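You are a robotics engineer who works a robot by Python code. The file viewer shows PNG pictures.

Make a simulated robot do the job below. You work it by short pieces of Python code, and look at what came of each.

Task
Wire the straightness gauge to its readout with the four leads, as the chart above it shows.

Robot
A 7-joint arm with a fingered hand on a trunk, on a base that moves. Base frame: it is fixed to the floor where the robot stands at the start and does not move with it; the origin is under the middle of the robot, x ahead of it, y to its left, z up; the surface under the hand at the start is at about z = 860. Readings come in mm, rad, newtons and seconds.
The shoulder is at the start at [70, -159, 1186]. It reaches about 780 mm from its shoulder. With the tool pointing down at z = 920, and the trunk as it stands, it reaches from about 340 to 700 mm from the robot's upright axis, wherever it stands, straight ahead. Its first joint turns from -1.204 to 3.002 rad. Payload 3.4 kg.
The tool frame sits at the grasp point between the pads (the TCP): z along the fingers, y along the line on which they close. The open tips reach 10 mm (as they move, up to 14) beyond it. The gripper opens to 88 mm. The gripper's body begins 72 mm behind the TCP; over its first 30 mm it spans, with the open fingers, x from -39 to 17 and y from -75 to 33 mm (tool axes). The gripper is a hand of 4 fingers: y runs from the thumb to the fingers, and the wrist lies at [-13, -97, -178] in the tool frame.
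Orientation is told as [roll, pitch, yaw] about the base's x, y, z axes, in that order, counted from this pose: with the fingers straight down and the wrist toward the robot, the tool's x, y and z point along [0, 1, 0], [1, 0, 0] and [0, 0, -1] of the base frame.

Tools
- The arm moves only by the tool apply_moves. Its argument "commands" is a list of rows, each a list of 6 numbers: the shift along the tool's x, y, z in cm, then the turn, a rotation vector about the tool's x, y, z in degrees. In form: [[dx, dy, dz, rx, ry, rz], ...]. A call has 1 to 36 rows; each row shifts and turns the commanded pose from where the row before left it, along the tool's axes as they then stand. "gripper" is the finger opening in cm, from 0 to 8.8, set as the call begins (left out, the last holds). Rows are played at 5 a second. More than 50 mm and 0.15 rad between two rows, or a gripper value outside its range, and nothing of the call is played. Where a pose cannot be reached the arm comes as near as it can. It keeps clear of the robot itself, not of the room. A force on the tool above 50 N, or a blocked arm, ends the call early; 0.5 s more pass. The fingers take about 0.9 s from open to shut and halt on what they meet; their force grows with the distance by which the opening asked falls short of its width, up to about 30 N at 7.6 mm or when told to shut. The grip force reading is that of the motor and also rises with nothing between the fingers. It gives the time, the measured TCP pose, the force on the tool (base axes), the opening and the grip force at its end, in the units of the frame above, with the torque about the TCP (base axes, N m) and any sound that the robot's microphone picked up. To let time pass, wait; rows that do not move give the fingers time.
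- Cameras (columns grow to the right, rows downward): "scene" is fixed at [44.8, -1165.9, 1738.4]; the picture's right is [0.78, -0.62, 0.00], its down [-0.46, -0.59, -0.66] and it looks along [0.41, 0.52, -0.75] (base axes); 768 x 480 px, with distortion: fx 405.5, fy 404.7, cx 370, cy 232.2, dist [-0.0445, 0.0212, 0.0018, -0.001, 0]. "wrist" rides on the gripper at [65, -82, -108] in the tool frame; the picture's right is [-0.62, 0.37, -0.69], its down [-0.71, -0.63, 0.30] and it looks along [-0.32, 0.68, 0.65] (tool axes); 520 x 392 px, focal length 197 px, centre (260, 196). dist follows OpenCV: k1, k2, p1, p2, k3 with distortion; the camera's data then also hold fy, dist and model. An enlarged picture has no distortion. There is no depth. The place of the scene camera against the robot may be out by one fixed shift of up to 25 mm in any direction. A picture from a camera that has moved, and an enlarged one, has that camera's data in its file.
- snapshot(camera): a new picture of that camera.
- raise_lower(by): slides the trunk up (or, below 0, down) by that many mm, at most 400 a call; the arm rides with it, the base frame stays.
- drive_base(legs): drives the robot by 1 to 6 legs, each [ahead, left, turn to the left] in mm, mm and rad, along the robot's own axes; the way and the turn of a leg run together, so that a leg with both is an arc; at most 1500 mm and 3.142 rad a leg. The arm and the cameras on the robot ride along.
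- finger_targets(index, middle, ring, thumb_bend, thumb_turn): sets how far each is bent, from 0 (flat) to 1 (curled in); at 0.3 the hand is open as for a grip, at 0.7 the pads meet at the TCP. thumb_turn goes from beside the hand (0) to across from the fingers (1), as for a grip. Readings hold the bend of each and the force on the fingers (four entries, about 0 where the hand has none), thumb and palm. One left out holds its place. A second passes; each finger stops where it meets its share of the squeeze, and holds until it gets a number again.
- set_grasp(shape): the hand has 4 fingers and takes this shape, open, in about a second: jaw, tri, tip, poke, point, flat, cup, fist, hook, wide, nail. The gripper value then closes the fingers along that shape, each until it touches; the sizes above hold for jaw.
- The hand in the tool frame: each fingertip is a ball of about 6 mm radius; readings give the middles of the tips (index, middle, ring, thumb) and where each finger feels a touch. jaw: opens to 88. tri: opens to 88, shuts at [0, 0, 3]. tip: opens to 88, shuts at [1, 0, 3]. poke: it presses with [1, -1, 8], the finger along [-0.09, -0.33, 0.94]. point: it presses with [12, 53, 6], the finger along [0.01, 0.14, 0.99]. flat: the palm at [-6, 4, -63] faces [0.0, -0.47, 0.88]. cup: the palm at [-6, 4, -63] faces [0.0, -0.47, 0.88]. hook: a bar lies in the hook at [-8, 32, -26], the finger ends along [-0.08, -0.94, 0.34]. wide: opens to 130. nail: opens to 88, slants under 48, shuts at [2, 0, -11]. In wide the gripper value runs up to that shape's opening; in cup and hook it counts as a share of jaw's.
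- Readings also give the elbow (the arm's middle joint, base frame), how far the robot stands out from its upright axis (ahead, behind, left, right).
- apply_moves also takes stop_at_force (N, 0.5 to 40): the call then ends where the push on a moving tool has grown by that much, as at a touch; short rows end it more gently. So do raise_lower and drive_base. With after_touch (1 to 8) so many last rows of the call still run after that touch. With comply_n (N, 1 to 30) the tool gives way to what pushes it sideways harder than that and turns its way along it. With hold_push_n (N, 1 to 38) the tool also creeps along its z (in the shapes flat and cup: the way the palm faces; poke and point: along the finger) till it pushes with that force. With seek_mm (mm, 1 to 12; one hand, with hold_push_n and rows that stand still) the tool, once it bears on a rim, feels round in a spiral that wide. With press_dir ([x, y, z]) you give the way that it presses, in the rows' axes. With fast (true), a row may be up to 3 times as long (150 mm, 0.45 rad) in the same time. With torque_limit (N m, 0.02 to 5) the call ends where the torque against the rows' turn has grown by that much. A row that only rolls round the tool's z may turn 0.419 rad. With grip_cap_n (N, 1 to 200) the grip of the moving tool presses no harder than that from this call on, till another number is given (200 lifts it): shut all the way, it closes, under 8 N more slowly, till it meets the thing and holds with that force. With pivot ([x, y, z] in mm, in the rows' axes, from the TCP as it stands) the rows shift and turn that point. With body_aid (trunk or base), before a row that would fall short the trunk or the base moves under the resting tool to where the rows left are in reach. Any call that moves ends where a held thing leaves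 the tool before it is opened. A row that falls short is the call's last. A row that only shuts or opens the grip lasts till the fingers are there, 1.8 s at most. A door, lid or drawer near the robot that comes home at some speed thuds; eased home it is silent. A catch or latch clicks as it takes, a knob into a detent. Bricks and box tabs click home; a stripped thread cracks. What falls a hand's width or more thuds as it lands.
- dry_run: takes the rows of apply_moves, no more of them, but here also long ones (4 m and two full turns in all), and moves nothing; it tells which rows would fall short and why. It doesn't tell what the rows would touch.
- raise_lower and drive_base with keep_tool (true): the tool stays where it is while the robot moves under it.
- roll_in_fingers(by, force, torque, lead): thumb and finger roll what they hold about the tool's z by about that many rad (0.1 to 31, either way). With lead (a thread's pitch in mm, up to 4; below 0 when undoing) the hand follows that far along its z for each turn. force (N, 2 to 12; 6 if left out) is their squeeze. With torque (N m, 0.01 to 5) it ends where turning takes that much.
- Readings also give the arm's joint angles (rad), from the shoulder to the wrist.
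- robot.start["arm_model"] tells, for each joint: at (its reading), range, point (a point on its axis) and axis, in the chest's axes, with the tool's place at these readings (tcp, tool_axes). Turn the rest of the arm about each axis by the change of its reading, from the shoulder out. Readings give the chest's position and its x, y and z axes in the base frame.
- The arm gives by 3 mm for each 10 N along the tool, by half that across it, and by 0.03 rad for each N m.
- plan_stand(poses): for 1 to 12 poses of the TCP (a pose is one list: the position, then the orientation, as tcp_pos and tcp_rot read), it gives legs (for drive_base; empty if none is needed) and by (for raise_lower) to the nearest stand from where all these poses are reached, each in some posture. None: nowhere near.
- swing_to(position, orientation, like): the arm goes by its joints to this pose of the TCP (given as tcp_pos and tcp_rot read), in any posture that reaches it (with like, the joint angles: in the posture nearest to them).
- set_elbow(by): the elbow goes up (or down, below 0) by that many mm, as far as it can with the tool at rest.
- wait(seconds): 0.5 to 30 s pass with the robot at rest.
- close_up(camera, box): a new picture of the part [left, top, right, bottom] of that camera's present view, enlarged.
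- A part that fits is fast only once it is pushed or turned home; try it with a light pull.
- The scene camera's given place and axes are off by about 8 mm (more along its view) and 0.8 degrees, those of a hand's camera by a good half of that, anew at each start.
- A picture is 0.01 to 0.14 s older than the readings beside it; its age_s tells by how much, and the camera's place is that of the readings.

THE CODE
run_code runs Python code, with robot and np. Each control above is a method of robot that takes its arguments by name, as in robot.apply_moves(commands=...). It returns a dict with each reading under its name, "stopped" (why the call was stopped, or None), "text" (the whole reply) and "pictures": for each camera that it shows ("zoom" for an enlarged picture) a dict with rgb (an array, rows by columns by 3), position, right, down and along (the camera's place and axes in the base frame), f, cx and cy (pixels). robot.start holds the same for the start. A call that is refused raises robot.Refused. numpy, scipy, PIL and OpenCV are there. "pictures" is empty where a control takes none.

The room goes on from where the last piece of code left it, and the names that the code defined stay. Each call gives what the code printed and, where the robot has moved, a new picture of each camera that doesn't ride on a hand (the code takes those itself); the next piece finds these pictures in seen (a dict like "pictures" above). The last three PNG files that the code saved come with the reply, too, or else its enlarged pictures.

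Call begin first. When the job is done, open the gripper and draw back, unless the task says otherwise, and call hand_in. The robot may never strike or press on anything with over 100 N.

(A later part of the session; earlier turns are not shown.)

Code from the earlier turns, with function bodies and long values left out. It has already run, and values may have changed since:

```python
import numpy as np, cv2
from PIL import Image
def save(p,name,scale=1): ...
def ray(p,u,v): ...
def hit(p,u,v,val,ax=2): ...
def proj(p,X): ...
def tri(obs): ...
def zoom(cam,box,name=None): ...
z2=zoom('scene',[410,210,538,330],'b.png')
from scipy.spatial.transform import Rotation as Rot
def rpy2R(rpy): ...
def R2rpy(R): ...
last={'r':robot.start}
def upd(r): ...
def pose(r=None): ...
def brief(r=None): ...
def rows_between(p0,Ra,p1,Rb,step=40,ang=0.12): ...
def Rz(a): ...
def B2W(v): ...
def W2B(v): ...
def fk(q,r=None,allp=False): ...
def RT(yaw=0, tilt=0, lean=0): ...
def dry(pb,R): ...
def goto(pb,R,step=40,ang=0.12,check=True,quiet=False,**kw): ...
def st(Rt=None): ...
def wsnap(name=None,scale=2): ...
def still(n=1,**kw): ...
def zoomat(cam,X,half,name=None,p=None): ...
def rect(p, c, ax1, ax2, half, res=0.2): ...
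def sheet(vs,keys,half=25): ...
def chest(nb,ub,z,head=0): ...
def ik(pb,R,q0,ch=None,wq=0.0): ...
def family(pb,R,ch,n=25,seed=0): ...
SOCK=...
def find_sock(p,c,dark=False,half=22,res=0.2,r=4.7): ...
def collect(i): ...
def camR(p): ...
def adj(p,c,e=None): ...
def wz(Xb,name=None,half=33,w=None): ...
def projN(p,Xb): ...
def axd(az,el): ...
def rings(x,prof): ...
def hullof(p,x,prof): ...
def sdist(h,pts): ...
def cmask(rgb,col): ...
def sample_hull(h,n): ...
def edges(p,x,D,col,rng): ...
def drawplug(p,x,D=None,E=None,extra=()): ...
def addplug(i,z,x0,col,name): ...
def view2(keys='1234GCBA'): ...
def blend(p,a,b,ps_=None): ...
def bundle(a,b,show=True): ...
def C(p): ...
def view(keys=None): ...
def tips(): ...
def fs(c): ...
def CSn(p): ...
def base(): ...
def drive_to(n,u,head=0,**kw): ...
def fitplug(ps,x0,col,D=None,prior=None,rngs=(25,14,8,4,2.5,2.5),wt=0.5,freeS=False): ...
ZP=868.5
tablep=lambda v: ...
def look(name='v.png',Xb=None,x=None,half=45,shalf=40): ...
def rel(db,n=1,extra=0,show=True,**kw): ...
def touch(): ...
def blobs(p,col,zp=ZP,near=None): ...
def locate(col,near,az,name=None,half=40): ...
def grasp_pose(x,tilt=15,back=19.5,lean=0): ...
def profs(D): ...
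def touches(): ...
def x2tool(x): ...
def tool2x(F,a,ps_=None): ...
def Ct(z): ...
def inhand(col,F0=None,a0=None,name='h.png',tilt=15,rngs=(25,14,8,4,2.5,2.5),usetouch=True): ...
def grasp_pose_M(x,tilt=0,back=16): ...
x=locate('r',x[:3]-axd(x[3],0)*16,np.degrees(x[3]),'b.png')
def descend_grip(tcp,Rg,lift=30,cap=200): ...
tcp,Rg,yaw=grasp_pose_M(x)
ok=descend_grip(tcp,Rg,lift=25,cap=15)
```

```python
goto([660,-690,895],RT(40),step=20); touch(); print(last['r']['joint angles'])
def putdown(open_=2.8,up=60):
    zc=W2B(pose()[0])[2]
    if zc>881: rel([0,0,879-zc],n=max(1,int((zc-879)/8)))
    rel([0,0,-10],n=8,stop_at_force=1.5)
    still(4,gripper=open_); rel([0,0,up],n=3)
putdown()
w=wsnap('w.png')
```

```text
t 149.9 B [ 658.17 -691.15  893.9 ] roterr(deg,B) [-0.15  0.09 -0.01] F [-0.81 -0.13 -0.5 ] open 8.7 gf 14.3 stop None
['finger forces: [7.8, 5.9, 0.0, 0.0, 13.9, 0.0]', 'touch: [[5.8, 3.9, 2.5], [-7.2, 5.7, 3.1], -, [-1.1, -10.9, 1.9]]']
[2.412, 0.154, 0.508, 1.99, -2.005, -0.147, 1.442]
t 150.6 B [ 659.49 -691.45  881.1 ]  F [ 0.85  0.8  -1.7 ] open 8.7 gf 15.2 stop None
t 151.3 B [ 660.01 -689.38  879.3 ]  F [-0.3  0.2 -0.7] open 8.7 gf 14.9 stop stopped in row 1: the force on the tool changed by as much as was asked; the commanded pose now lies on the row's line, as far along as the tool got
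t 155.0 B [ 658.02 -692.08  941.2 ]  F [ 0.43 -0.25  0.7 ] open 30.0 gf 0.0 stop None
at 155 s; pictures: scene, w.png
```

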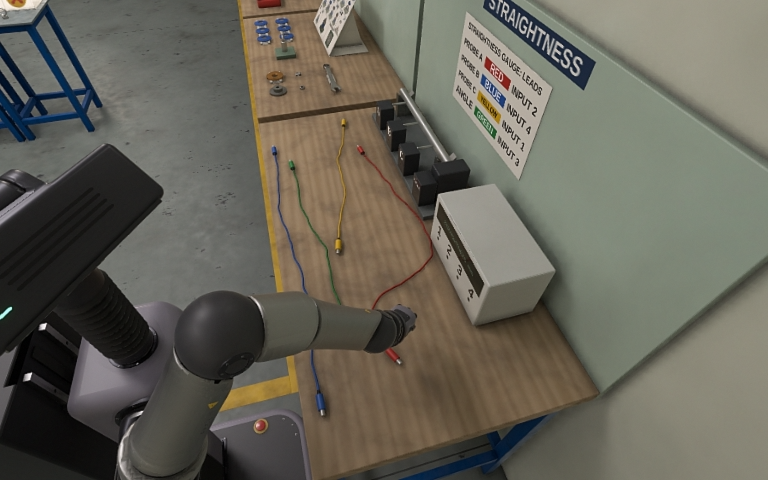

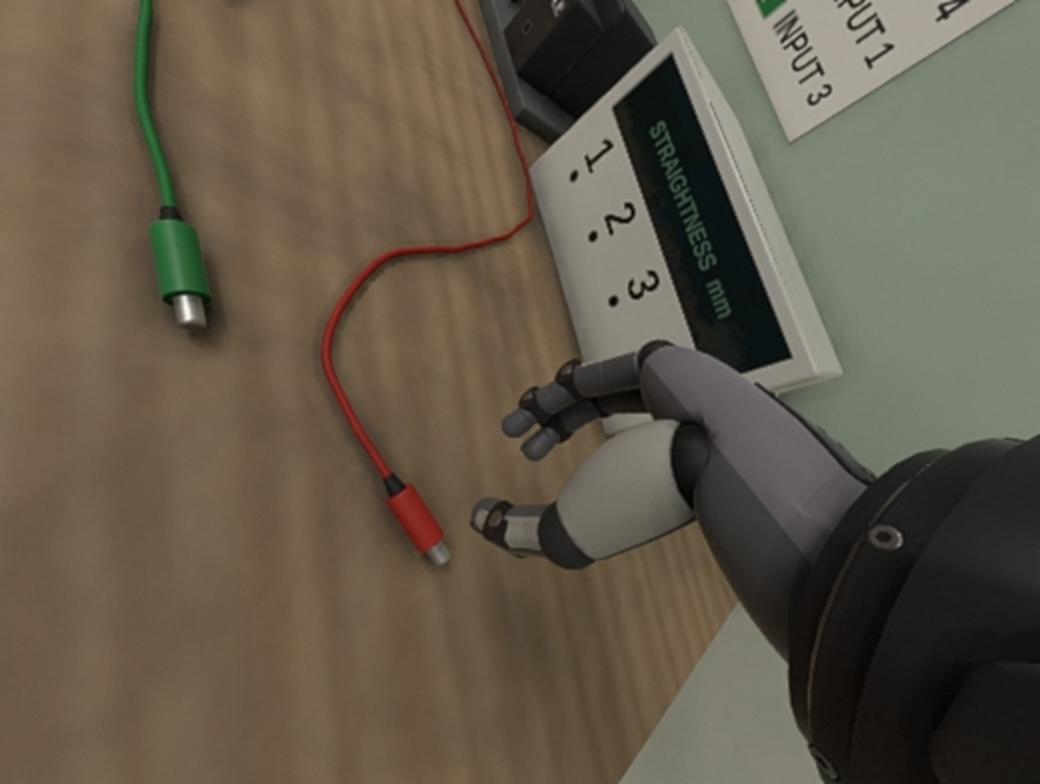

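```python
c=W2B(hit(C(w),418/2,520/2,ZP)); print(c)
x=locate('r',c,-70,'a.png'); XR2=x
tcp,Rg,yaw=grasp_pose(x,tilt=18); print(tcp,yaw)
goto([660,-690,1020],RT(20))
drive_to(183,-400)
print(last['r']['chest position'])
for nm,pb,R in [('pick',tcp,Rg),('ins',[835,-505,914],RT(-90,18,15))]:
    print(nm)
    for m,q,e,wr in family(pb,R,None,n=14)[:8]: print(round(m,2),q,e,wr)
```

```text
[ 655.05 -705.18  868.5 ]
plug front [ 660.43 -718.36  868.51] az -65.5 bias -0.54 med 0.2 n 144
[ 651.99 -699.82  871.17] -155.50888016926274
t 156.9 B [ 660.16 -689.21 1018.7 ] roterr(deg,B) [ 0.04 -0.11 -0.  ] F [ 0.37  0.16 -0.1 ] open 30.0 gf 0.0 stop None
base [ 185.66 -394.66   -0.01] stop None
[12.9, -437.3, 1097.9]
pick
0.59 [2.17 0.3  0.21 1.45 2.27 1.41 0.08] [ 490.49 -634.54 1225.3 ] [ 712.35 -598.72 1036.35]
0.58 [2.16 0.32 0.23 1.45 2.24 1.43 0.09] [ 489.81 -639.22 1223.54] [ 712.35 -598.72 1036.35]
0.44 [2.1  0.49 0.45 1.45 2.04 1.57 0.19] [ 483.37 -676.96 1202.65] [ 712.35 -598.72 1036.35]
0.13 [ 1.91  0.7   0.84  1.45 -1.39 -1.81 -2.88] [ 472.87 -720.17 1154.83] [ 712.5  -598.78 1036.3 ]
0.07 [ 2.06  0.55  0.54  1.45 -1.18 -1.63 -2.93] [ 480.83 -689.54 1192.2 ] [ 712.5  -598.78 1036.3 ]
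0.05 [ 1.73  0.78  1.13  1.45 -1.56 -1.96 -2.86] [ 466.82 -735.53 1120.86] [ 712.5  -598.77 1036.3 ]
0.03 [1.71 0.79 1.17 1.45 1.56 1.98 0.28] [ 465.93 -737.13 1115.94] [ 712.35 -598.73 1036.36]
0.01 [ 0.85 -0.39 -2.53  1.45 -1.54  1.99 -1.21] [ 468.39 -466.63  940.27] [ 712.42 -598.68 1036.28]
ins
0.64 [ 1.87  0.24  0.96  1.04  1.63  1.35 -0.68] [ 522.08 -600.1  1165.2 ] [ 767.99 -454.15 1098.59]
0.56 [ 1.78  0.29  1.16  1.04  1.45  1.45 -0.69] [ 524.34 -611.59 1143.97] [ 767.99 -454.15 1098.59]
0.52 [ 2.    0.12  0.65  1.04 -1.21 -1.19  2.42] [ 516.93 -573.49 1192.76] [ 768.15 -454.15 1098.63]
0.48 [ 2.02  0.08  0.57  1.04 -1.13 -1.15  2.4 ] [ 515.29 -565.08 1198.47] [ 768.15 -454.15 1098.63]
0.35 [ 1.54  0.33  1.64  1.04  1.04  1.66 -0.76] [ 526.12 -620.43 1090.84] [ 767.99 -454.15 1098.59]
0.16 [ 2.12 -0.25 -0.02  1.04 -0.38 -0.92  2.13] [ 500.58 -489.67 1214.22] [ 768.15 -454.17 1098.64]
0.07 [ 1.14  0.12  2.5   1.04  0.18  1.9  -1.11] [ 516.89 -572.56 1003.03] [ 768.   -454.12 1098.58]
at 159 s; pictures: scene, a.png
```

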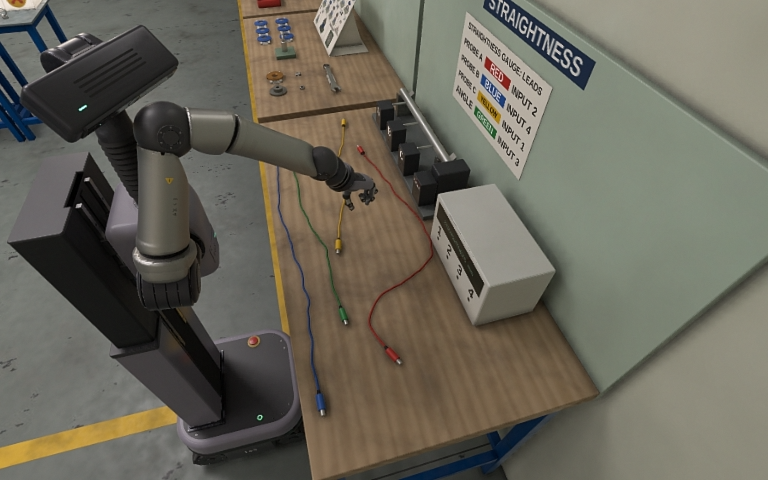

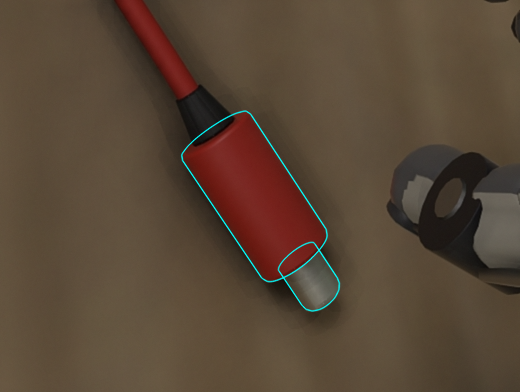

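```python
def swing(pb,R,like,nmax=800,zmin=960):
    q0=np.array(last['r']['joint angles']); q1,e=ik(pb,R,np.array(like,float),None,1.0)
    P=[]
    for s in np.linspace(0,1,15):
        p,RR=fk(q0+(q1-q0)*s); P+= [W2B(p),W2B(p+RR@[73,-88,-116]),W2B(p+RR@[0,45,-20])]
    P=np.array(P); print('q',q0,'->',q1,'err',round(e,1),'box',P.min(0),P.max(0))
    bad=((P[:,0]>nmax)&(P[:,2]<1080))|(P[:,2]<zmin)|(P[:,0]>950)
    if bad.any(): print('NOT SWUNG'); return None
    r=upd(robot.swing_to(position=[float(v) for v in B2W(pb)],orientation=[float(v) for v in R2rpy(R)],like=[float(v) for v in q1])); st(R); print(r['joint angles']); return r
r=swing([620,-540,1040],RT(-90,18),[2.3,0.4,0.3,1.9,1.6,1.2,-0.4])
if r:
    goto(tcp+[0,0,110],Rg,gripper=3.0); goto(tcp+[0,0,40],Rg); print(last['r']['joint angles'])
    x=locate('r',XR2[:3]-axd(XR2[3],0)*16,np.degrees(XR2[3]),'a.png')
```

```text
q [ 2.96 -0.33  0.29  1.97 -2.44  0.31  2.62] -> [ 2.74  0.36  0.66  2.09  1.91  1.45 -0.36] err 0.0 box [ 536.72 -585.   1019.2 ] [ 764.21 -238.06 1275.89]
t 164.6 B [ 619.88 -539.55 1040.2 ] roterr(deg,B) [ 0.34  0.07 -0.18] F [0.81 0.13 0.5 ] open 30.0 gf 0.0 stop None
[2.733, 0.375, 0.677, 2.089, 1.908, 1.464, -0.349]
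t 167.7 B [ 651.69 -701.66  980.3 ] roterr(deg,B) [-0.4  -0.06  0.3 ] F [ 0.75 -0.22  0.2 ] open 31.4 gf 0.1 stop None
t 168.6 B [ 655.84 -701.19  913.7 ] roterr(deg,B) [ 0.29  0.07 -0.05] F [0.25 0.43 0.2 ] open 31.4 gf 0.0 stop None
[2.231, 0.408, 0.333, 1.459, 2.168, 1.569, 0.099]
plug front [ 659.92 -716.71  868.49] az -65.6 bias -0.2 med 0.21 n 83
at 169 s; pictures: scene, a.png
```

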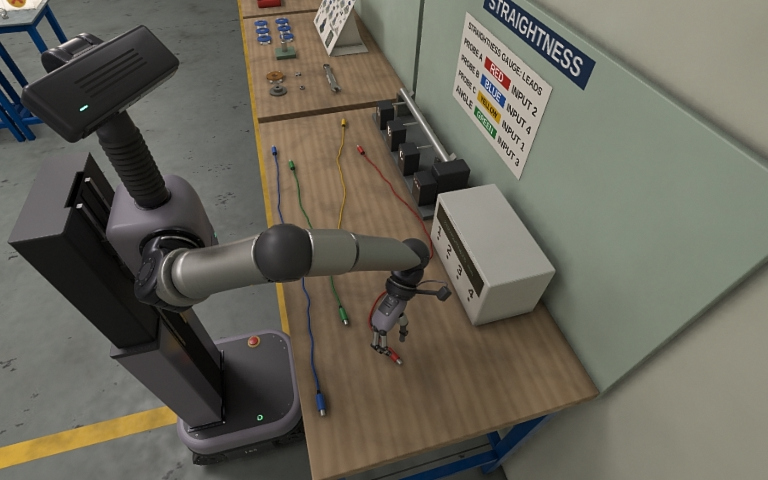

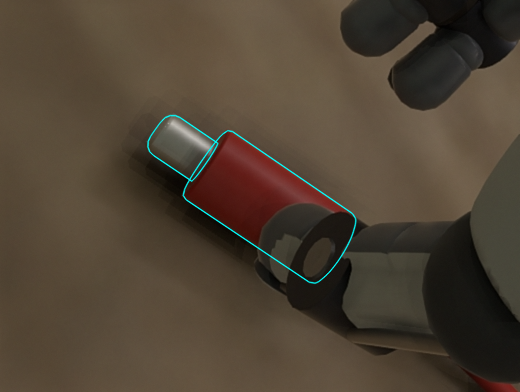

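```python
def goto(pb,R,step=40,ang=0.12,check=True,quiet=False,settle=2,**kw):
    p0,Ra=pose(); rows=rows_between(p0,Ra,B2W(pb),R,step,ang)
    if check:
        t=robot.dry_run(commands=rows)['text']
        if not t.startswith('every row'):
            print('NOT MOVED',t); return None
    r=upd(robot.apply_moves(commands=rows+[[0]*6]*min(settle,36-len(rows)),**kw))
    if not quiet: st(R)
    return r
S=robot.snapshot(camera='scene')['pictures']['scene']; p,R=pose()
zs=zoomat('scene',p+R@[40,-70,-90],55,p=CSn(S)); zc=CSn(zs); im=cv2.resize(np.array(zs['rgb']),None,fx=1.5,fy=1.5,interpolation=cv2.INTER_CUBIC)
for t in ([65,-82,-108],[73,-88,-116.6],[-13,-97,-178]):
    q=projN(zc,W2B(p+R@t))*1.5; rr=20*zc['f']*1.5/np.linalg.norm(p+R@t-zc['position']); cv2.circle(im,(int(q[0]),int(q[1])),int(rr),(0,255,255),1)
Image.fromarray(im).save('b.png')
print('readout top', W2B(hit(CSn(z2),443,305,1020)), [W2B(hit(CSn(z2),443,305,zz)) for zz in (1010,1030)])
still(3); st()
tcp,Rg,yaw=grasp_pose(x,tilt=18,back=20)
ok=descend_grip(tcp,Rg,lift=42)
if ok: F,a=inhand('r',tilt=18)
```

```text
readout top [ 863.12 -674.93 1020.  ] [array([ 868.43, -669.37, 1010.  ]), array([ 857.82, -680.5 , 1030.  ])]
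t 169.2 B [ 655.69 -701.36  913.8 ]  F [-0.1  -0.26  0.2 ] open 31.4 gf 0.1 stop None
t 171.1 B [ 648.55 -697.14  879.  ] roterr(deg,B) [-0.13  0.32  0.04] F [-0.24 -0.21  0.  ] open 31.4 gf 0.1 stop None
t 173.4 B [ 647.94 -695.98  874.5 ]  F [ 0.01 -0.54  1.6 ] open 31.0 gf 0.1 stop stopped in row 9: the force on the tool changed by as much as was asked; the commanded pose now lies on the row's line, as far along as the tool got
['finger forces: [0.1, 1.3, 0.0, 0.0, 0.0, 0.0]', 'touch: [-, [-10.3, 19.7, 10.0], -, -]']
[873.96 868.61 873.  ]
['finger forces: [2.9, 4.0, 0.1, 0.1, 6.1, 0.0]', 'touch: [[7.4, 7.5, 4.7], [-8.1, 7.2, 4.8], -, [-0.1, -9.0, 3.0]]']
t 177.9 B [ 647.95 -695.76  914.6 ]  F [-0.12  0.28 -0.3 ] open 7.0 gf 29.9 stop None
['finger forces: [12.8, 14.8, 0.1, 0.0, 28.1, 0.0]', 'touch: [[5.9, 6.5, 3.8], [-7.9, 6.9, 3.3], -, [-0.3, -9.0, 2.8]]']
in hand: front [20.66  0.68 12.91] axis [0.94 0.05 0.34] pitch 20.1 yaw 3.3 foot [-1.69 -0.62  4.69] bias -0.45 med 0.38 n 75 33
  bench: front [ 657.1  -717.57  908.73] az -68.7 el -2.1
at 178 s; pictures: scene, b.png, h.png
```

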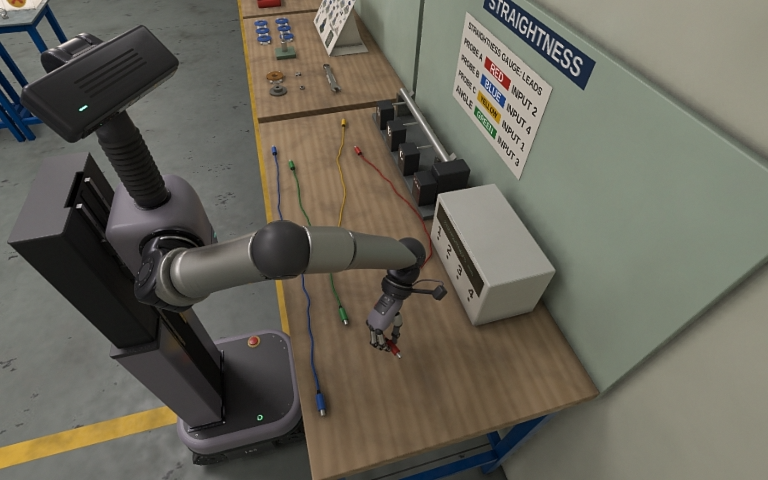

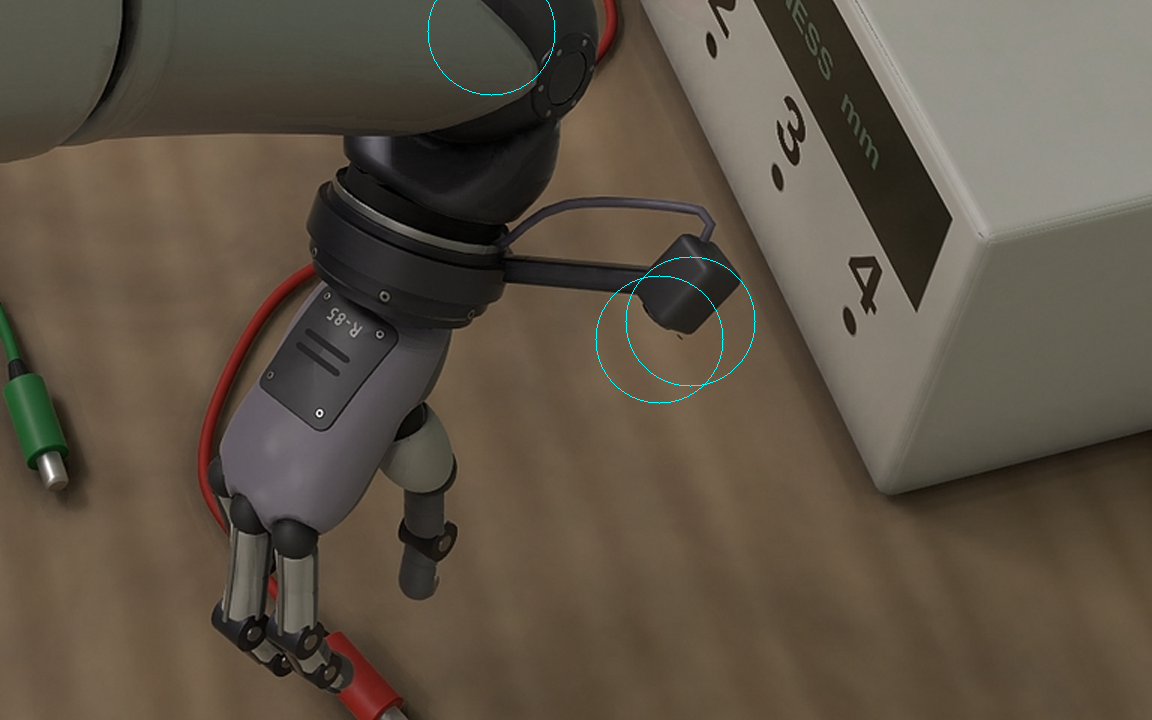

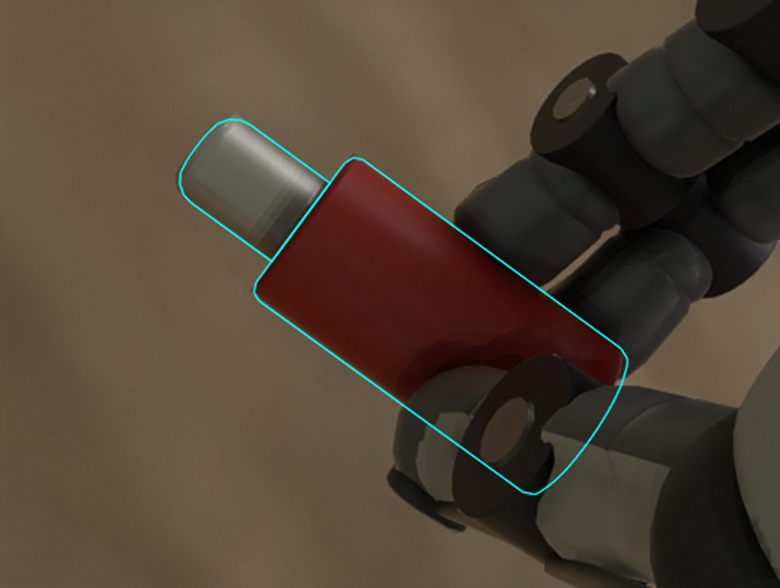

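```python
PAZ=np.radians(0.15)   # the panels' inward normal in the bench frame
def align(a,b):
    v=np.cross(a,b); s=np.linalg.norm(v); return Rot.from_rotvec(v/s*np.arctan2(s,a@b)).as_matrix() if s>1e-9 else np.eye(3)
def plug_pose(front,F,a,az=0.0,lean=0.0,el=0.0):
    d=B2W(axd(np.radians(az)+PAZ,np.radians(el))); Rn=RT(az-90,np.degrees(np.arcsin(a[2])),0)
    R=Rot.from_rotvec(d*np.radians(lean)).as_matrix()@align(Rn@a,d)@Rn
    return np.array(front,float)-W2B(R@F),R
t,R=plug_pose([740,-620,910],F,a,az=-35,lean=5); print(W2B(R@[-13,-97,-178]))
goto(t,R,step=20); touch()
t,R=plug_pose([765,-520,910],F,a,az=-5,lean=12); goto(t,R,step=20); touch()
t,R=plug_pose(np.array(SOCK['2'])-[50,0,0],F,a,lean=12); goto(t,R,step=15); touch(); print(last['r']['joint angles'])
F,a=inhand('r',F,a); w=wsnap('w.png')
```

```text
[-19.9  109.28 170.07]
t 180.4 B [ 721.9  -605.95  915.7 ] roterr(deg,B) [ 0.06 -0.32  0.04] F [ 0.55 -0.52 -0.5 ] open 5.4 gf 30.5 stop None
['finger forces: [8.8, 16.9, 0.0, 0.0, 23.5, 0.0]', 'touch: [[6.0, 6.0, 6.7], [-6.5, 9.0, 4.5], -, [-2.7, -6.1, 3.4]]']
t 181.7 B [ 727.61 -572.15  914.9 ] roterr(deg,B) [ -4.15   1.59 -18.28] F [ 0.38  1.14 -0.8 ] open 0.0 gf 30.2 stop stopped in row 4: the held thing left the tool; the commanded pose is now the measured one
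['finger forces: [0.0, 0.0, 0.0, 0.0, 0.1, 0.0]']
t 183.8 B [ 785.29 -506.54  915.7 ] roterr(deg,B) [ 0.05 -0.01  0.12] F [ 0.29 -0.42 -0.2 ] open 0.0 gf 30.0 stop None
['finger forces: [0.0, 0.1, 0.0, 0.1, 0.0, 0.0]']
[2.171, 0.208, 0.614, 1.464, 1.773, 1.11, -0.471]
in hand: front [20.66  0.68 12.91] axis [0.94 0.05 0.34] pitch 20.1 yaw 3.3 foot [-1.69 -0.62  4.69] bias -0.28 med 99 n 0 0
  bench: front [ 809.13 -504.77  910.96] az 0.3 el 0.0
at 184 s; pictures: scene, h.png, w.png
```

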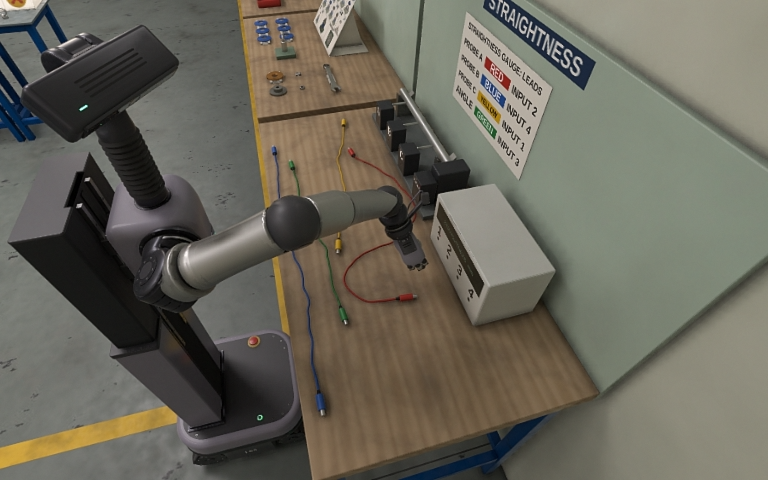

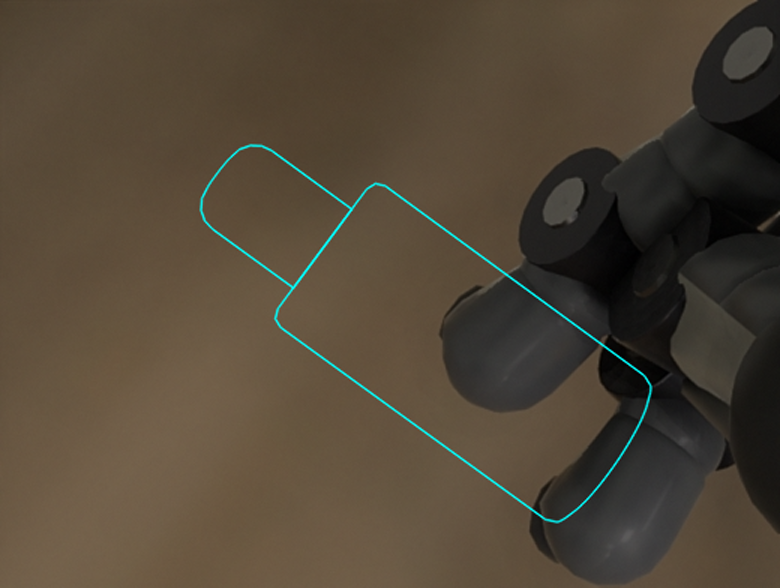

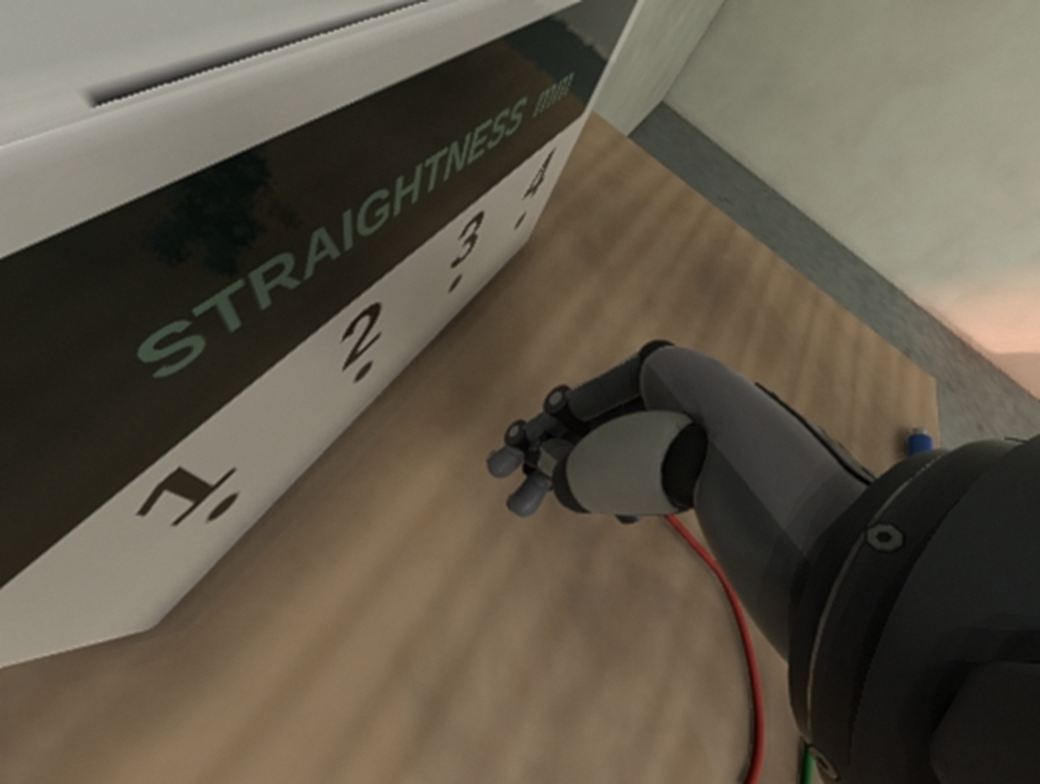

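```python
goto([730,-560,950],RT(-100,8),gripper=3.0)
upd(robot.set_grasp(shape='tri')); still(3,gripper=3.0); print(last['r']['fingertips'])
S=robot.snapshot(camera='scene')['pictures']['scene']
c=W2B(hit(CSn(S),406,297,ZP)); print(c)
goto(c+[-5,-10,60],RT(-105,8))
x=locate('r',c,-15,'a.png'); w=wsnap('w.png')
```

```text
t 185.2 B [ 729.27 -561.31  949.3 ] roterr(deg,B) [-0.14 -0.11  0.02] F [ 0.2  -0.46 -0.7 ] open 29.4 gf 0.1 stop None
[[8.0, 19.9, 2.8], [-6.8, 20.0, 3.6], [-20.9, -6.2, -46.1], [0.6, -22.4, 2.7]]
[ 729.67 -568.03  868.5 ]
t 188.7 B [ 724.35 -578.99  929.2 ] roterr(deg,B) [-0.01 -0.02 -0.14] F [0.03 0.45 0.3 ] open 29.0 gf 0.1 stop None
plug front [ 745.4  -569.17  868.5 ] az -5.9 bias -0.45 med 0.22 n 142
at 189 s; pictures: scene, a.png, w.png
```

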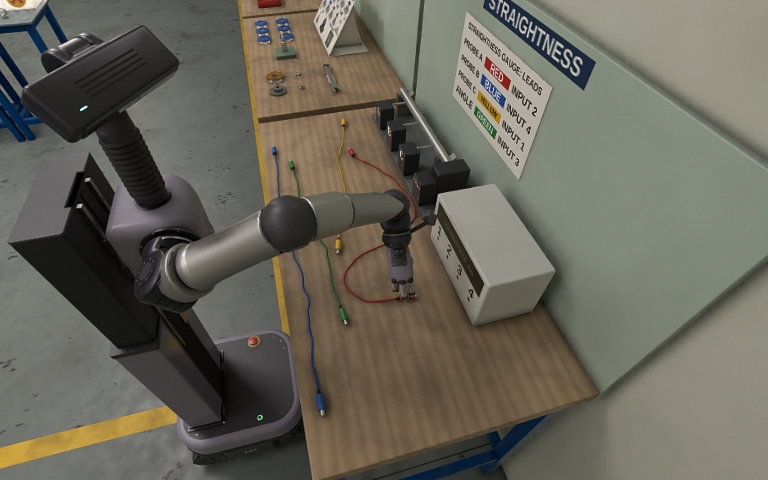

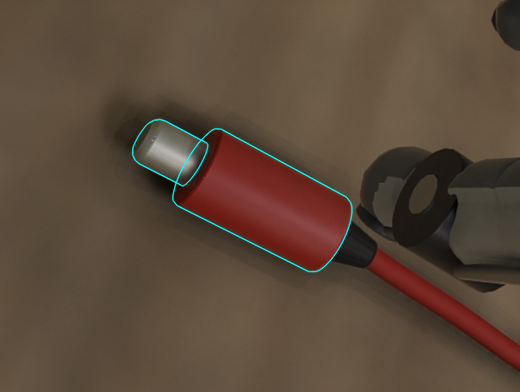

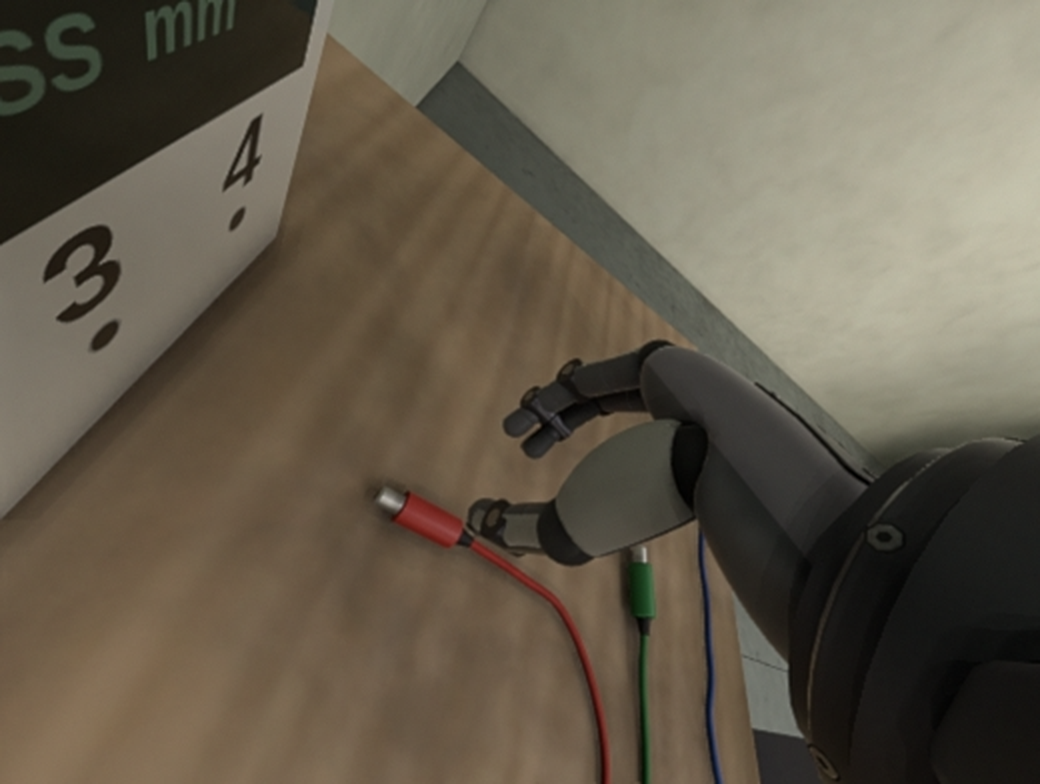

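```python
def refit(x,col,name=None,rngs=(20,10,4,2.5,2.5)):
    z=wz(x[:3]-axd(x[3],0)*12,half=33); zc=Ct(z)
    xx,_,E,m=fitplug([zc],x,col,rngs=rngs,prior=tablep,freeS=True)
    print(' refit',xx[:3],'az',round(np.degrees(xx[3]),1),'bias',round(xx[5],2),'med',round(m,2),'n',len(E[0][0]))
    if name: Image.fromarray(drawplug(zc,xx)).save(name)
    return xx,(m<0.5 and len(E[0][0])>55)
def pick(x,col,tilt=8,lean=-2,back=18,cap=14,lift=42,op=2.8):
    for it in range(3):
        tcp,Rg,yaw=grasp_pose(x,tilt=tilt,back=back,lean=lean); tcp=tcp+W2B(Rg@np.array([0,1.0,0])); tcp[2]=879.5
        if it>0 and np.linalg.norm((tcp-W2B(pose()[0]))[:2])<0.9: break
        r=goto(tcp,Rg,step=10,gripper=op,**({'stop_at_force':4} if it==0 else {}))
        if r is None or r['stopped']: print('early stop'); touch(); return False
        x,ok=refit(x,col,'p.png')
        if not ok: print('bad fit'); return False
    print(' plug in tool',*x2tool(x))
    for it in range(3):
        r=rel([0,0,869.0-W2B(pose()[0])[2]],n=8,stop_at_force=2.5); touch()
        if W2B(pose()[0])[2]<874: break
    print(' tips z',np.array(tips())[[0,1,3],2])
    if W2B(pose()[0])[2]>874: print('too high'); return False
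    still(5,gripper=0,grip_cap_n=6); touch()
    still(3,gripper=0,grip_cap_n=cap); st()
    rel([0,0,lift],n=max(2,int(lift/8))); touch()
    return True
ok=pick(x,'r')
if ok: F,a=inhand('r',tilt=8)
```

```text
t 191.2 B [ 725.68 -566.89  878.7 ] roterr(deg,B) [0.26 0.3  0.13] F [-0.22 -0.75  0.5 ] open 28.2 gf 0.1 stop None
 refit [ 743.88 -568.61  868.49] az -6.1 bias -0.57 med 0.24 n 93
 plug in tool [16.75 -0.42 12.55] [0.99 0.01 0.13]
t 193.7 B [ 727.1  -568.67  870.7 ]  F [0.55 1.   0.6 ] open 28.2 gf 0.2 stop stopped in row 8: the force on the tool changed by as much as was asked; the commanded pose now lies on the row's line, as far along as the tool got
['finger forces: [0.0, 0.0, 0.1, 0.0, 0.3, 0.0]']
 tips z [869.06 866.85 866.89]
['finger forces: [2.9, 3.0, 0.1, 0.1, 5.9, 0.0]', 'touch: [[7.0, 8.4, 1.9], [-8.4, 8.5, 3.1], -, [0.1, -6.5, 3.2]]']
t 196.5 B [ 727.31 -568.15  870.7 ]  F [-1.34  0.08  0.  ] open 10.7 gf 13.3 stop None
t 198.0 B [ 725.97 -567.31  912.2 ]  F [-0.07 -0.35 -0.1 ] open 10.7 gf 14.1 stop None
['finger forces: [7.0, 7.0, 0.0, 0.0, 13.8, 0.1]', 'touch: [[7.1, 9.3, 2.9], [-6.8, 8.4, 3.0], -, [-0.5, -7.1, 3.0]]']
in hand: front [18.26  1.32  5.4 ] axis [0.99 0.01 0.13] pitch 7.2 yaw 0.7 foot [-0.4   1.1   3.03] bias -0.41 med 0.19 n 74 26
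  bench: front [ 744.54 -570.6   909.33] az -6.4 el 0.5
at 198 s; pictures: scene, p.png, h.png
```

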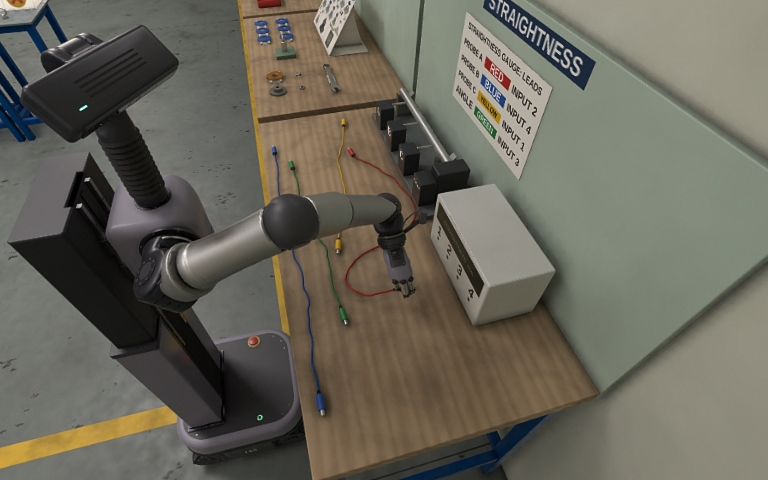

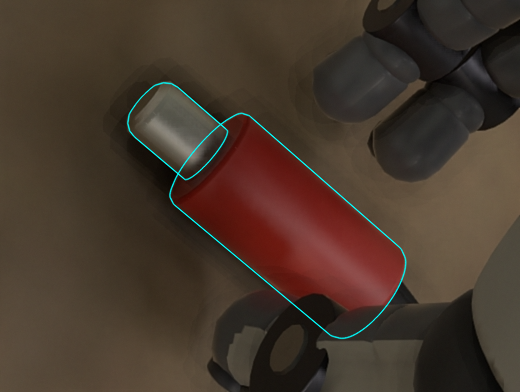

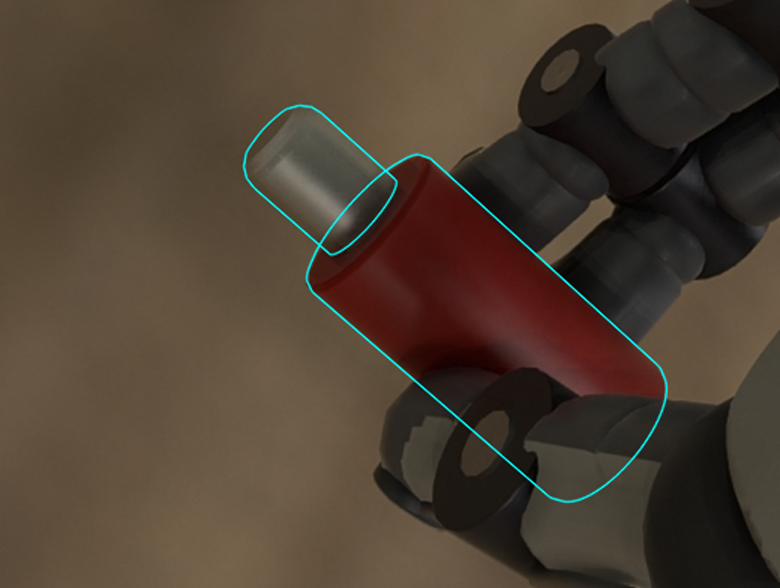

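```python
def held():
    r=last['r']; return r['opening']>4 and r['stopped'] is None
LEAN=25
t,R=plug_pose(np.array(SOCK['2'])-[80,20,0],F,a,lean=LEAN); goto(t,R,step=15,ang=0.08); touch()
if held():
    t,R=plug_pose(np.array(SOCK['2'])-[45,0,0],F,a,lean=LEAN); goto(t,R,step=12); touch(); print(last['r']['joint angles'])
    F,a=inhand('r',F,a); w=wsnap('w.png')
    print(dry(*plug_pose(np.array(SOCK['2'])+[8,0,0],F,a,lean=LEAN)))
    z,zs=look(Xb=np.array(SOCK['2'])-[30,0,0],shalf=70)
```

```text
t 200.0 B [ 758.02 -524.9   913.5 ] roterr(deg,B) [-0.19 -0.18 -0.07] F [ 0.16  0.39 -0.5 ] open 10.8 gf 13.3 stop None
['finger forces: [6.6, 7.2, 0.0, 0.0, 13.6, 0.0]', 'touch: [[7.7, 7.5, 2.3], [-7.1, 7.9, 3.1], -, [-0.3, -7.5, 3.8]]']
t 201.7 B [ 796.12 -506.67  912.  ] roterr(deg,B) [-0.13  0.03 -0.08] F [-0.63 -0.05  0.2 ] open 10.8 gf 13.9 stop None
['finger forces: [6.5, 7.2, 0.1, 0.1, 13.6, 0.0]', 'touch: [[6.9, 7.6, 3.1], [-6.6, 8.7, 2.5], -, [-0.3, -8.5, 3.6]]']
[2.018, 0.298, 0.77, 1.169, 2.011, 1.239, -0.878]
in hand: front [17.91  0.69  4.9 ] axis [0.99 0.01 0.12] pitch 7.1 yaw 0.6 foot [-0.33  0.51  2.62] bias -0.51 med 0.21 n 75 25
  bench: front [ 814.51 -505.99  909.43] az 0.1 el 0.1
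every row is in reach
fingertips at the last pose, as now bent (base frame): [[579.0, -810.0, 908.0], [567.0, -804.0, 906.0], [543.0, -805.0, 963.0], [581.0, -788.0, 917.0]]
at 202 s; pictures: scene, h.png, w.png, v.png
```

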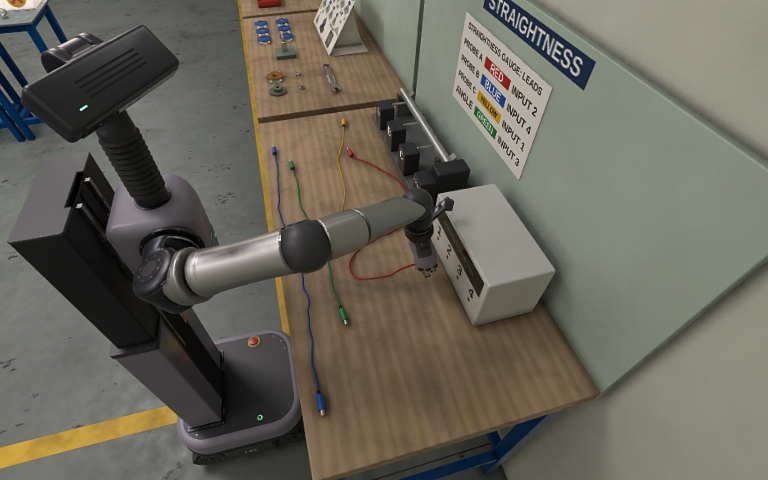

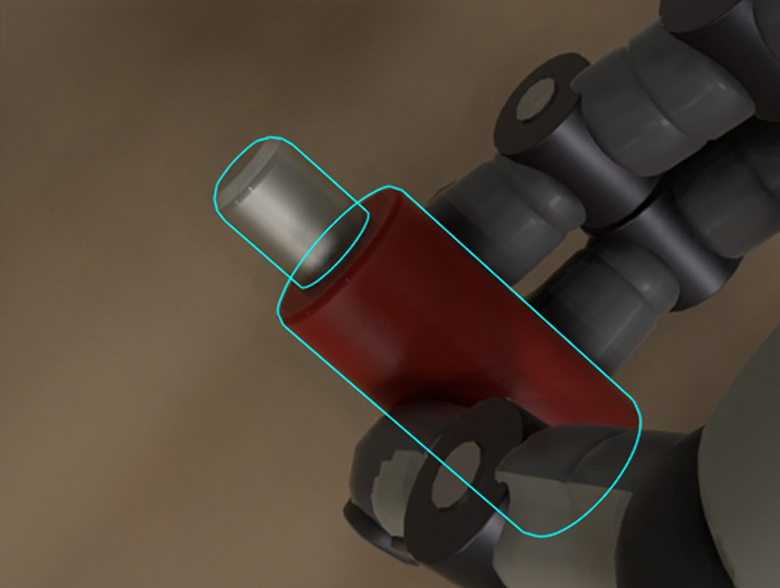

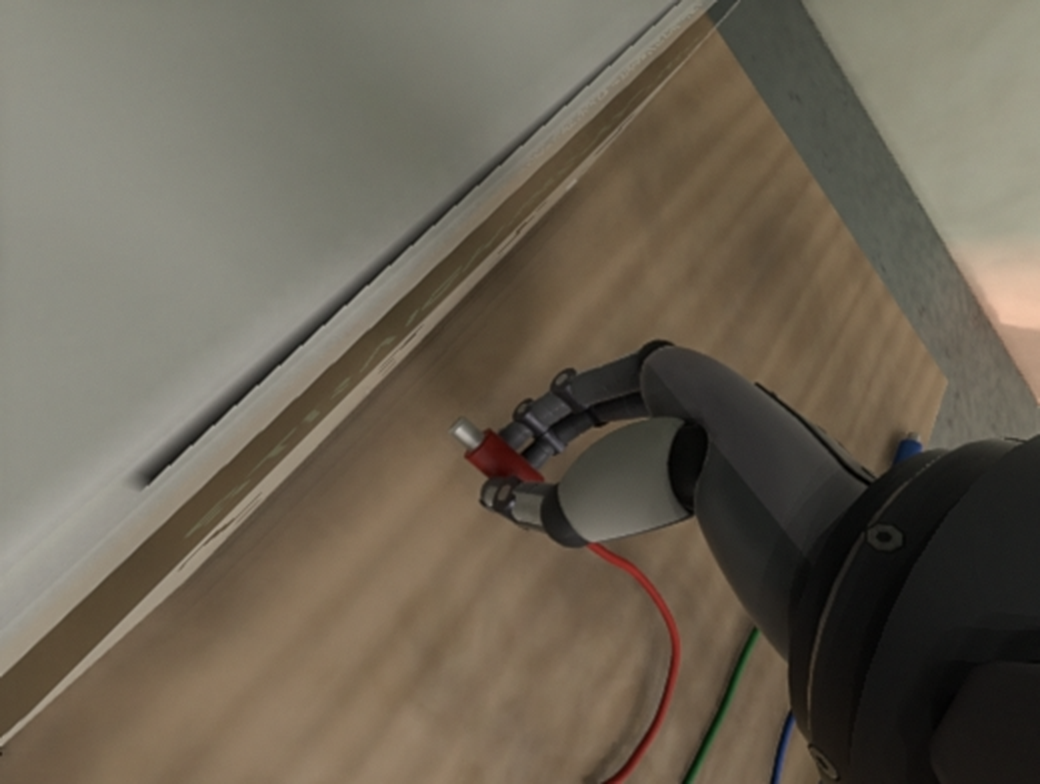

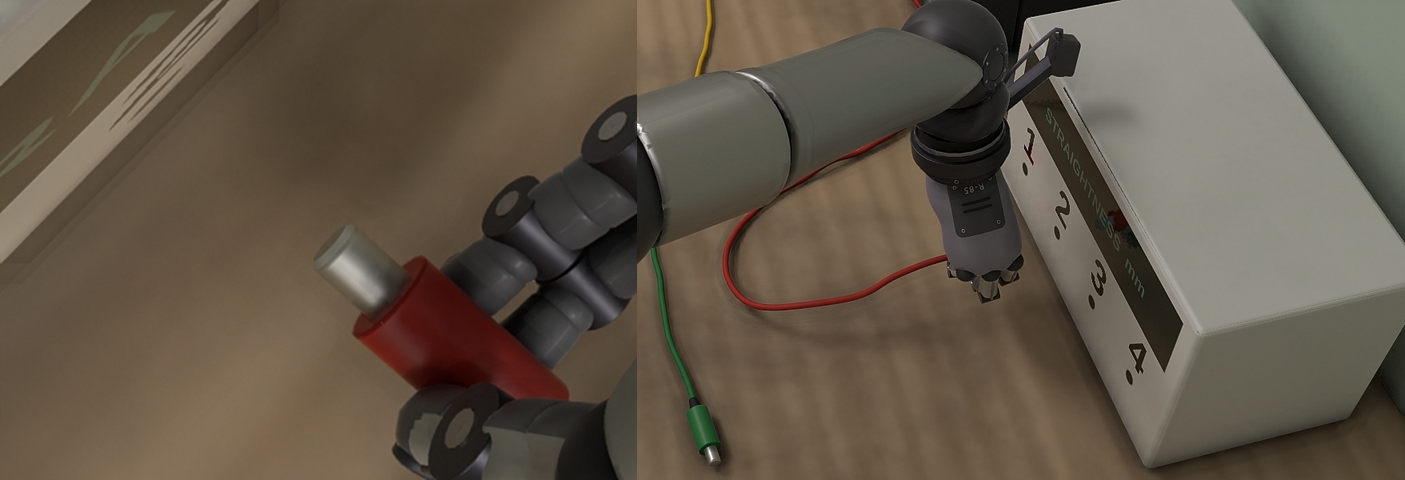

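```python
def see_sock(k,name=None):
    z=wz(SOCK[k],half=33); zc=C(z)
    s,Xb,rr=find_sock(zc,SOCK[k],dark=k in 'ABCG',half=16)
    o=W2B(zc['position']); d=Xb-o; X=o+d*(SOCK[k][2]-o[2])/d[2]
    print('socket',k,'score',round(s,2),'on panel',Xb-SOCK[k],'at known z',X-SOCK[k],'r',round(rr,1))
    if name: Image.fromarray(rect(zc,SOCK[k],[0,-1,0],[0,0,1],25,0.15)).save(name)
    return s,Xb,X
rel([-55,0,0],n=4,extra=2); see_sock('2','a.png'); see_sock('1'); see_sock('3')
rel([20,0,0],n=2,extra=2); see_sock('2'); see_sock('1'); see_sock('3'); touch()
```

```text
t 203.1 B [ 739.48 -507.07  913.1 ]  F [-0.3  0.2 -1. ] open 10.8 gf 14.1 stop None
socket 2 score 0.99 on panel [ 0.  -0.2 -0.8] at known z [-0.32 -0.06  0.  ] r 5.3
socket 1 score 0.99 on panel [ 0.   0.2 -0.6] at known z [-0.24  0.05  0.  ] r 5.3
socket 3 score 0.99 on panel [ 0.  -0.4 -0.8] at known z [-0.32  0.08  0.  ] r 5.1
t 204.0 B [ 759.45 -507.2   913.5 ]  F [-0.91 -0.17 -0.5 ] open 10.8 gf 14.1 stop None
socket 2 score 0.99 on panel [ 0.  -0.6  0.4] at known z [ 0.11 -0.67  0.  ] r 5.1
socket 1 score 0.99 on panel [ 0.  -0.6  0.2] at known z [ 0.05 -0.55  0.  ] r 5.3
socket 3 score 0.99 on panel [ 0.  -0.6  0.2] at known z [ 0.05 -0.72  0.  ] r 5.1
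['finger forces: [6.5, 7.2, 0.1, 0.0, 13.6, 0.0]', 'touch: [[7.5, 7.6, 2.6], [-7.2, 8.1, 3.5], -, [-0.1, -8.2, 3.1]]']
at 204 s; pictures: scene, a.png
```

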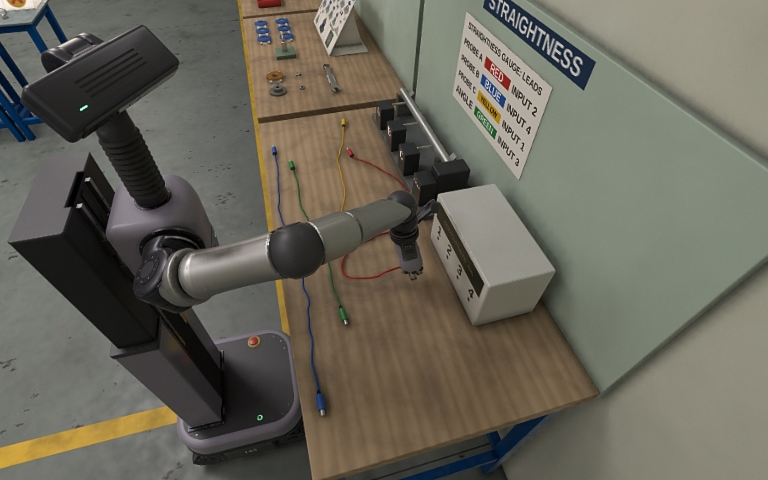

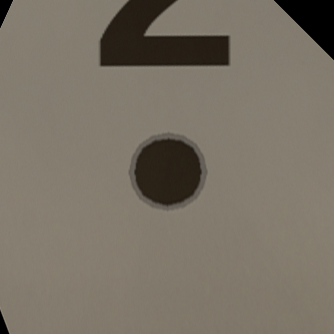

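```python
def front(F,a):
    x=tool2x(F,a); return x
def lineup(S,F,a,lean,gap=18,n=3):
    tgt=np.array(S,float)-[gap,0,0]; t,R=plug_pose(tgt,F,a,lean=lean)
    r=goto(t,R,step=8,stop_at_force=5,quiet=True)
    if r is None or r['stopped']: st(); touch(); return False
    for it in range(n):
        e=tgt-front(F,a)[:3]; print(' err',e,'az,el',np.degrees(front(F,a)[3:5]))
        if np.linalg.norm(e[1:])<0.6 : break
        rel(e*[0.5,0.75,0.75],n=1,extra=2,show=False)
    return True
def feed(S,F,a,dist,force,stepmm=1.0):
    n=max(1,int(round(abs(dist)/stepmm))); r=rel([dist,0,0],n=n,stop_at_force=force,show=False)
    x=front(F,a); print('front-socket',x[:3]-S,'F',W2B(r['wrist_force']),'open',r['opening'],'stop',r['stopped']); touch()
    print([l for l in r['text'].split('\n') if 'sound' in l or 'heard' in l or 'click' in l])
    return r
S2=np.array(SOCK['2'])+[0,-0.3,0]
if lineup(S2,F,a,LEAN):
    r=feed(S2,F,a,19,4); print(r['text'])
    z,zs=look(Xb=S2-[10,0,0],shalf=40)
```

```text
err [ 1.98 -1.19  0.29] az,el [0.14 0.07]
 err [ 0.15 -0.99 -0.13] az,el [0.12 0.12]
 err [-0.62 -0.45  0.47] az,el [0.12 0.12]
front-socket [-6.95 -1.27  1.01] F [-1.52 -0.76 -0.7 ] open 10.9 stop stopped in row 15: the force on the tool changed by as much as was asked; the commanded pose now lies on the row's line, as far along as the tool got
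['finger forces: [6.1, 7.6, 0.0, 0.0, 13.1, 0.0]', 'touch: [[7.4, 8.1, 3.2], [-8.0, 8.0, 2.2], -, [-0.9, -8.2, 3.6]]']
[]
t: 213.4
tcp_pos: [563.9, -794.8, 913.8]
tcp_rot: [0.13, 0.435, -1.963]
wrist_force: [-1.7, -0.1, -0.7]
moment: [-0.04, 0.05, 0.04]
opening: 10.9
gripper_force: 13.4
shape: tri
bend: [0.65, 0.65, 1.0, 0.66, 1.0]
finger forces: [6.1, 7.6, 0.0, 0.0, 13.1, 0.0]
fingertips: [[7.1, 12.0, 3.7], [-8.6, 11.4, 3.4], [-20.8, -3.0, -55.3], [-0.6, -10.7, 2.0]]
touch: [[7.4, 8.1, 3.2], [-8.0, 8.0, 2.2], -, [-0.9, -8.2, 3.6]]
joint angles: [1.887, 0.194, 0.82, 0.833, 2.033, 1.321, -1.04]
elbow: [250.1, -750.4, 1165.8]
joints allow a turn about the tool's z of: [0.175, -1.571]
trunk travel left (down, up): [-721.0, 119.0]
robot x, y, heading: [14.7, -435.7, -0.415]
stands out: [715.0, 259.0, 241.0, 269.0]
chest position: [13.9, -437.2, 1099.2]
chest axes: [[0.9149, -0.4036, -0.0008], [0.4036, 0.9149, 0.001], [0.0004, -0.0012, 1.0]]
stopped in row 15: the force on the tool changed by as much as was asked; the commanded pose now lies on the row's line, as far along as the tool got
at 213 s; pictures: scene, v.png
```

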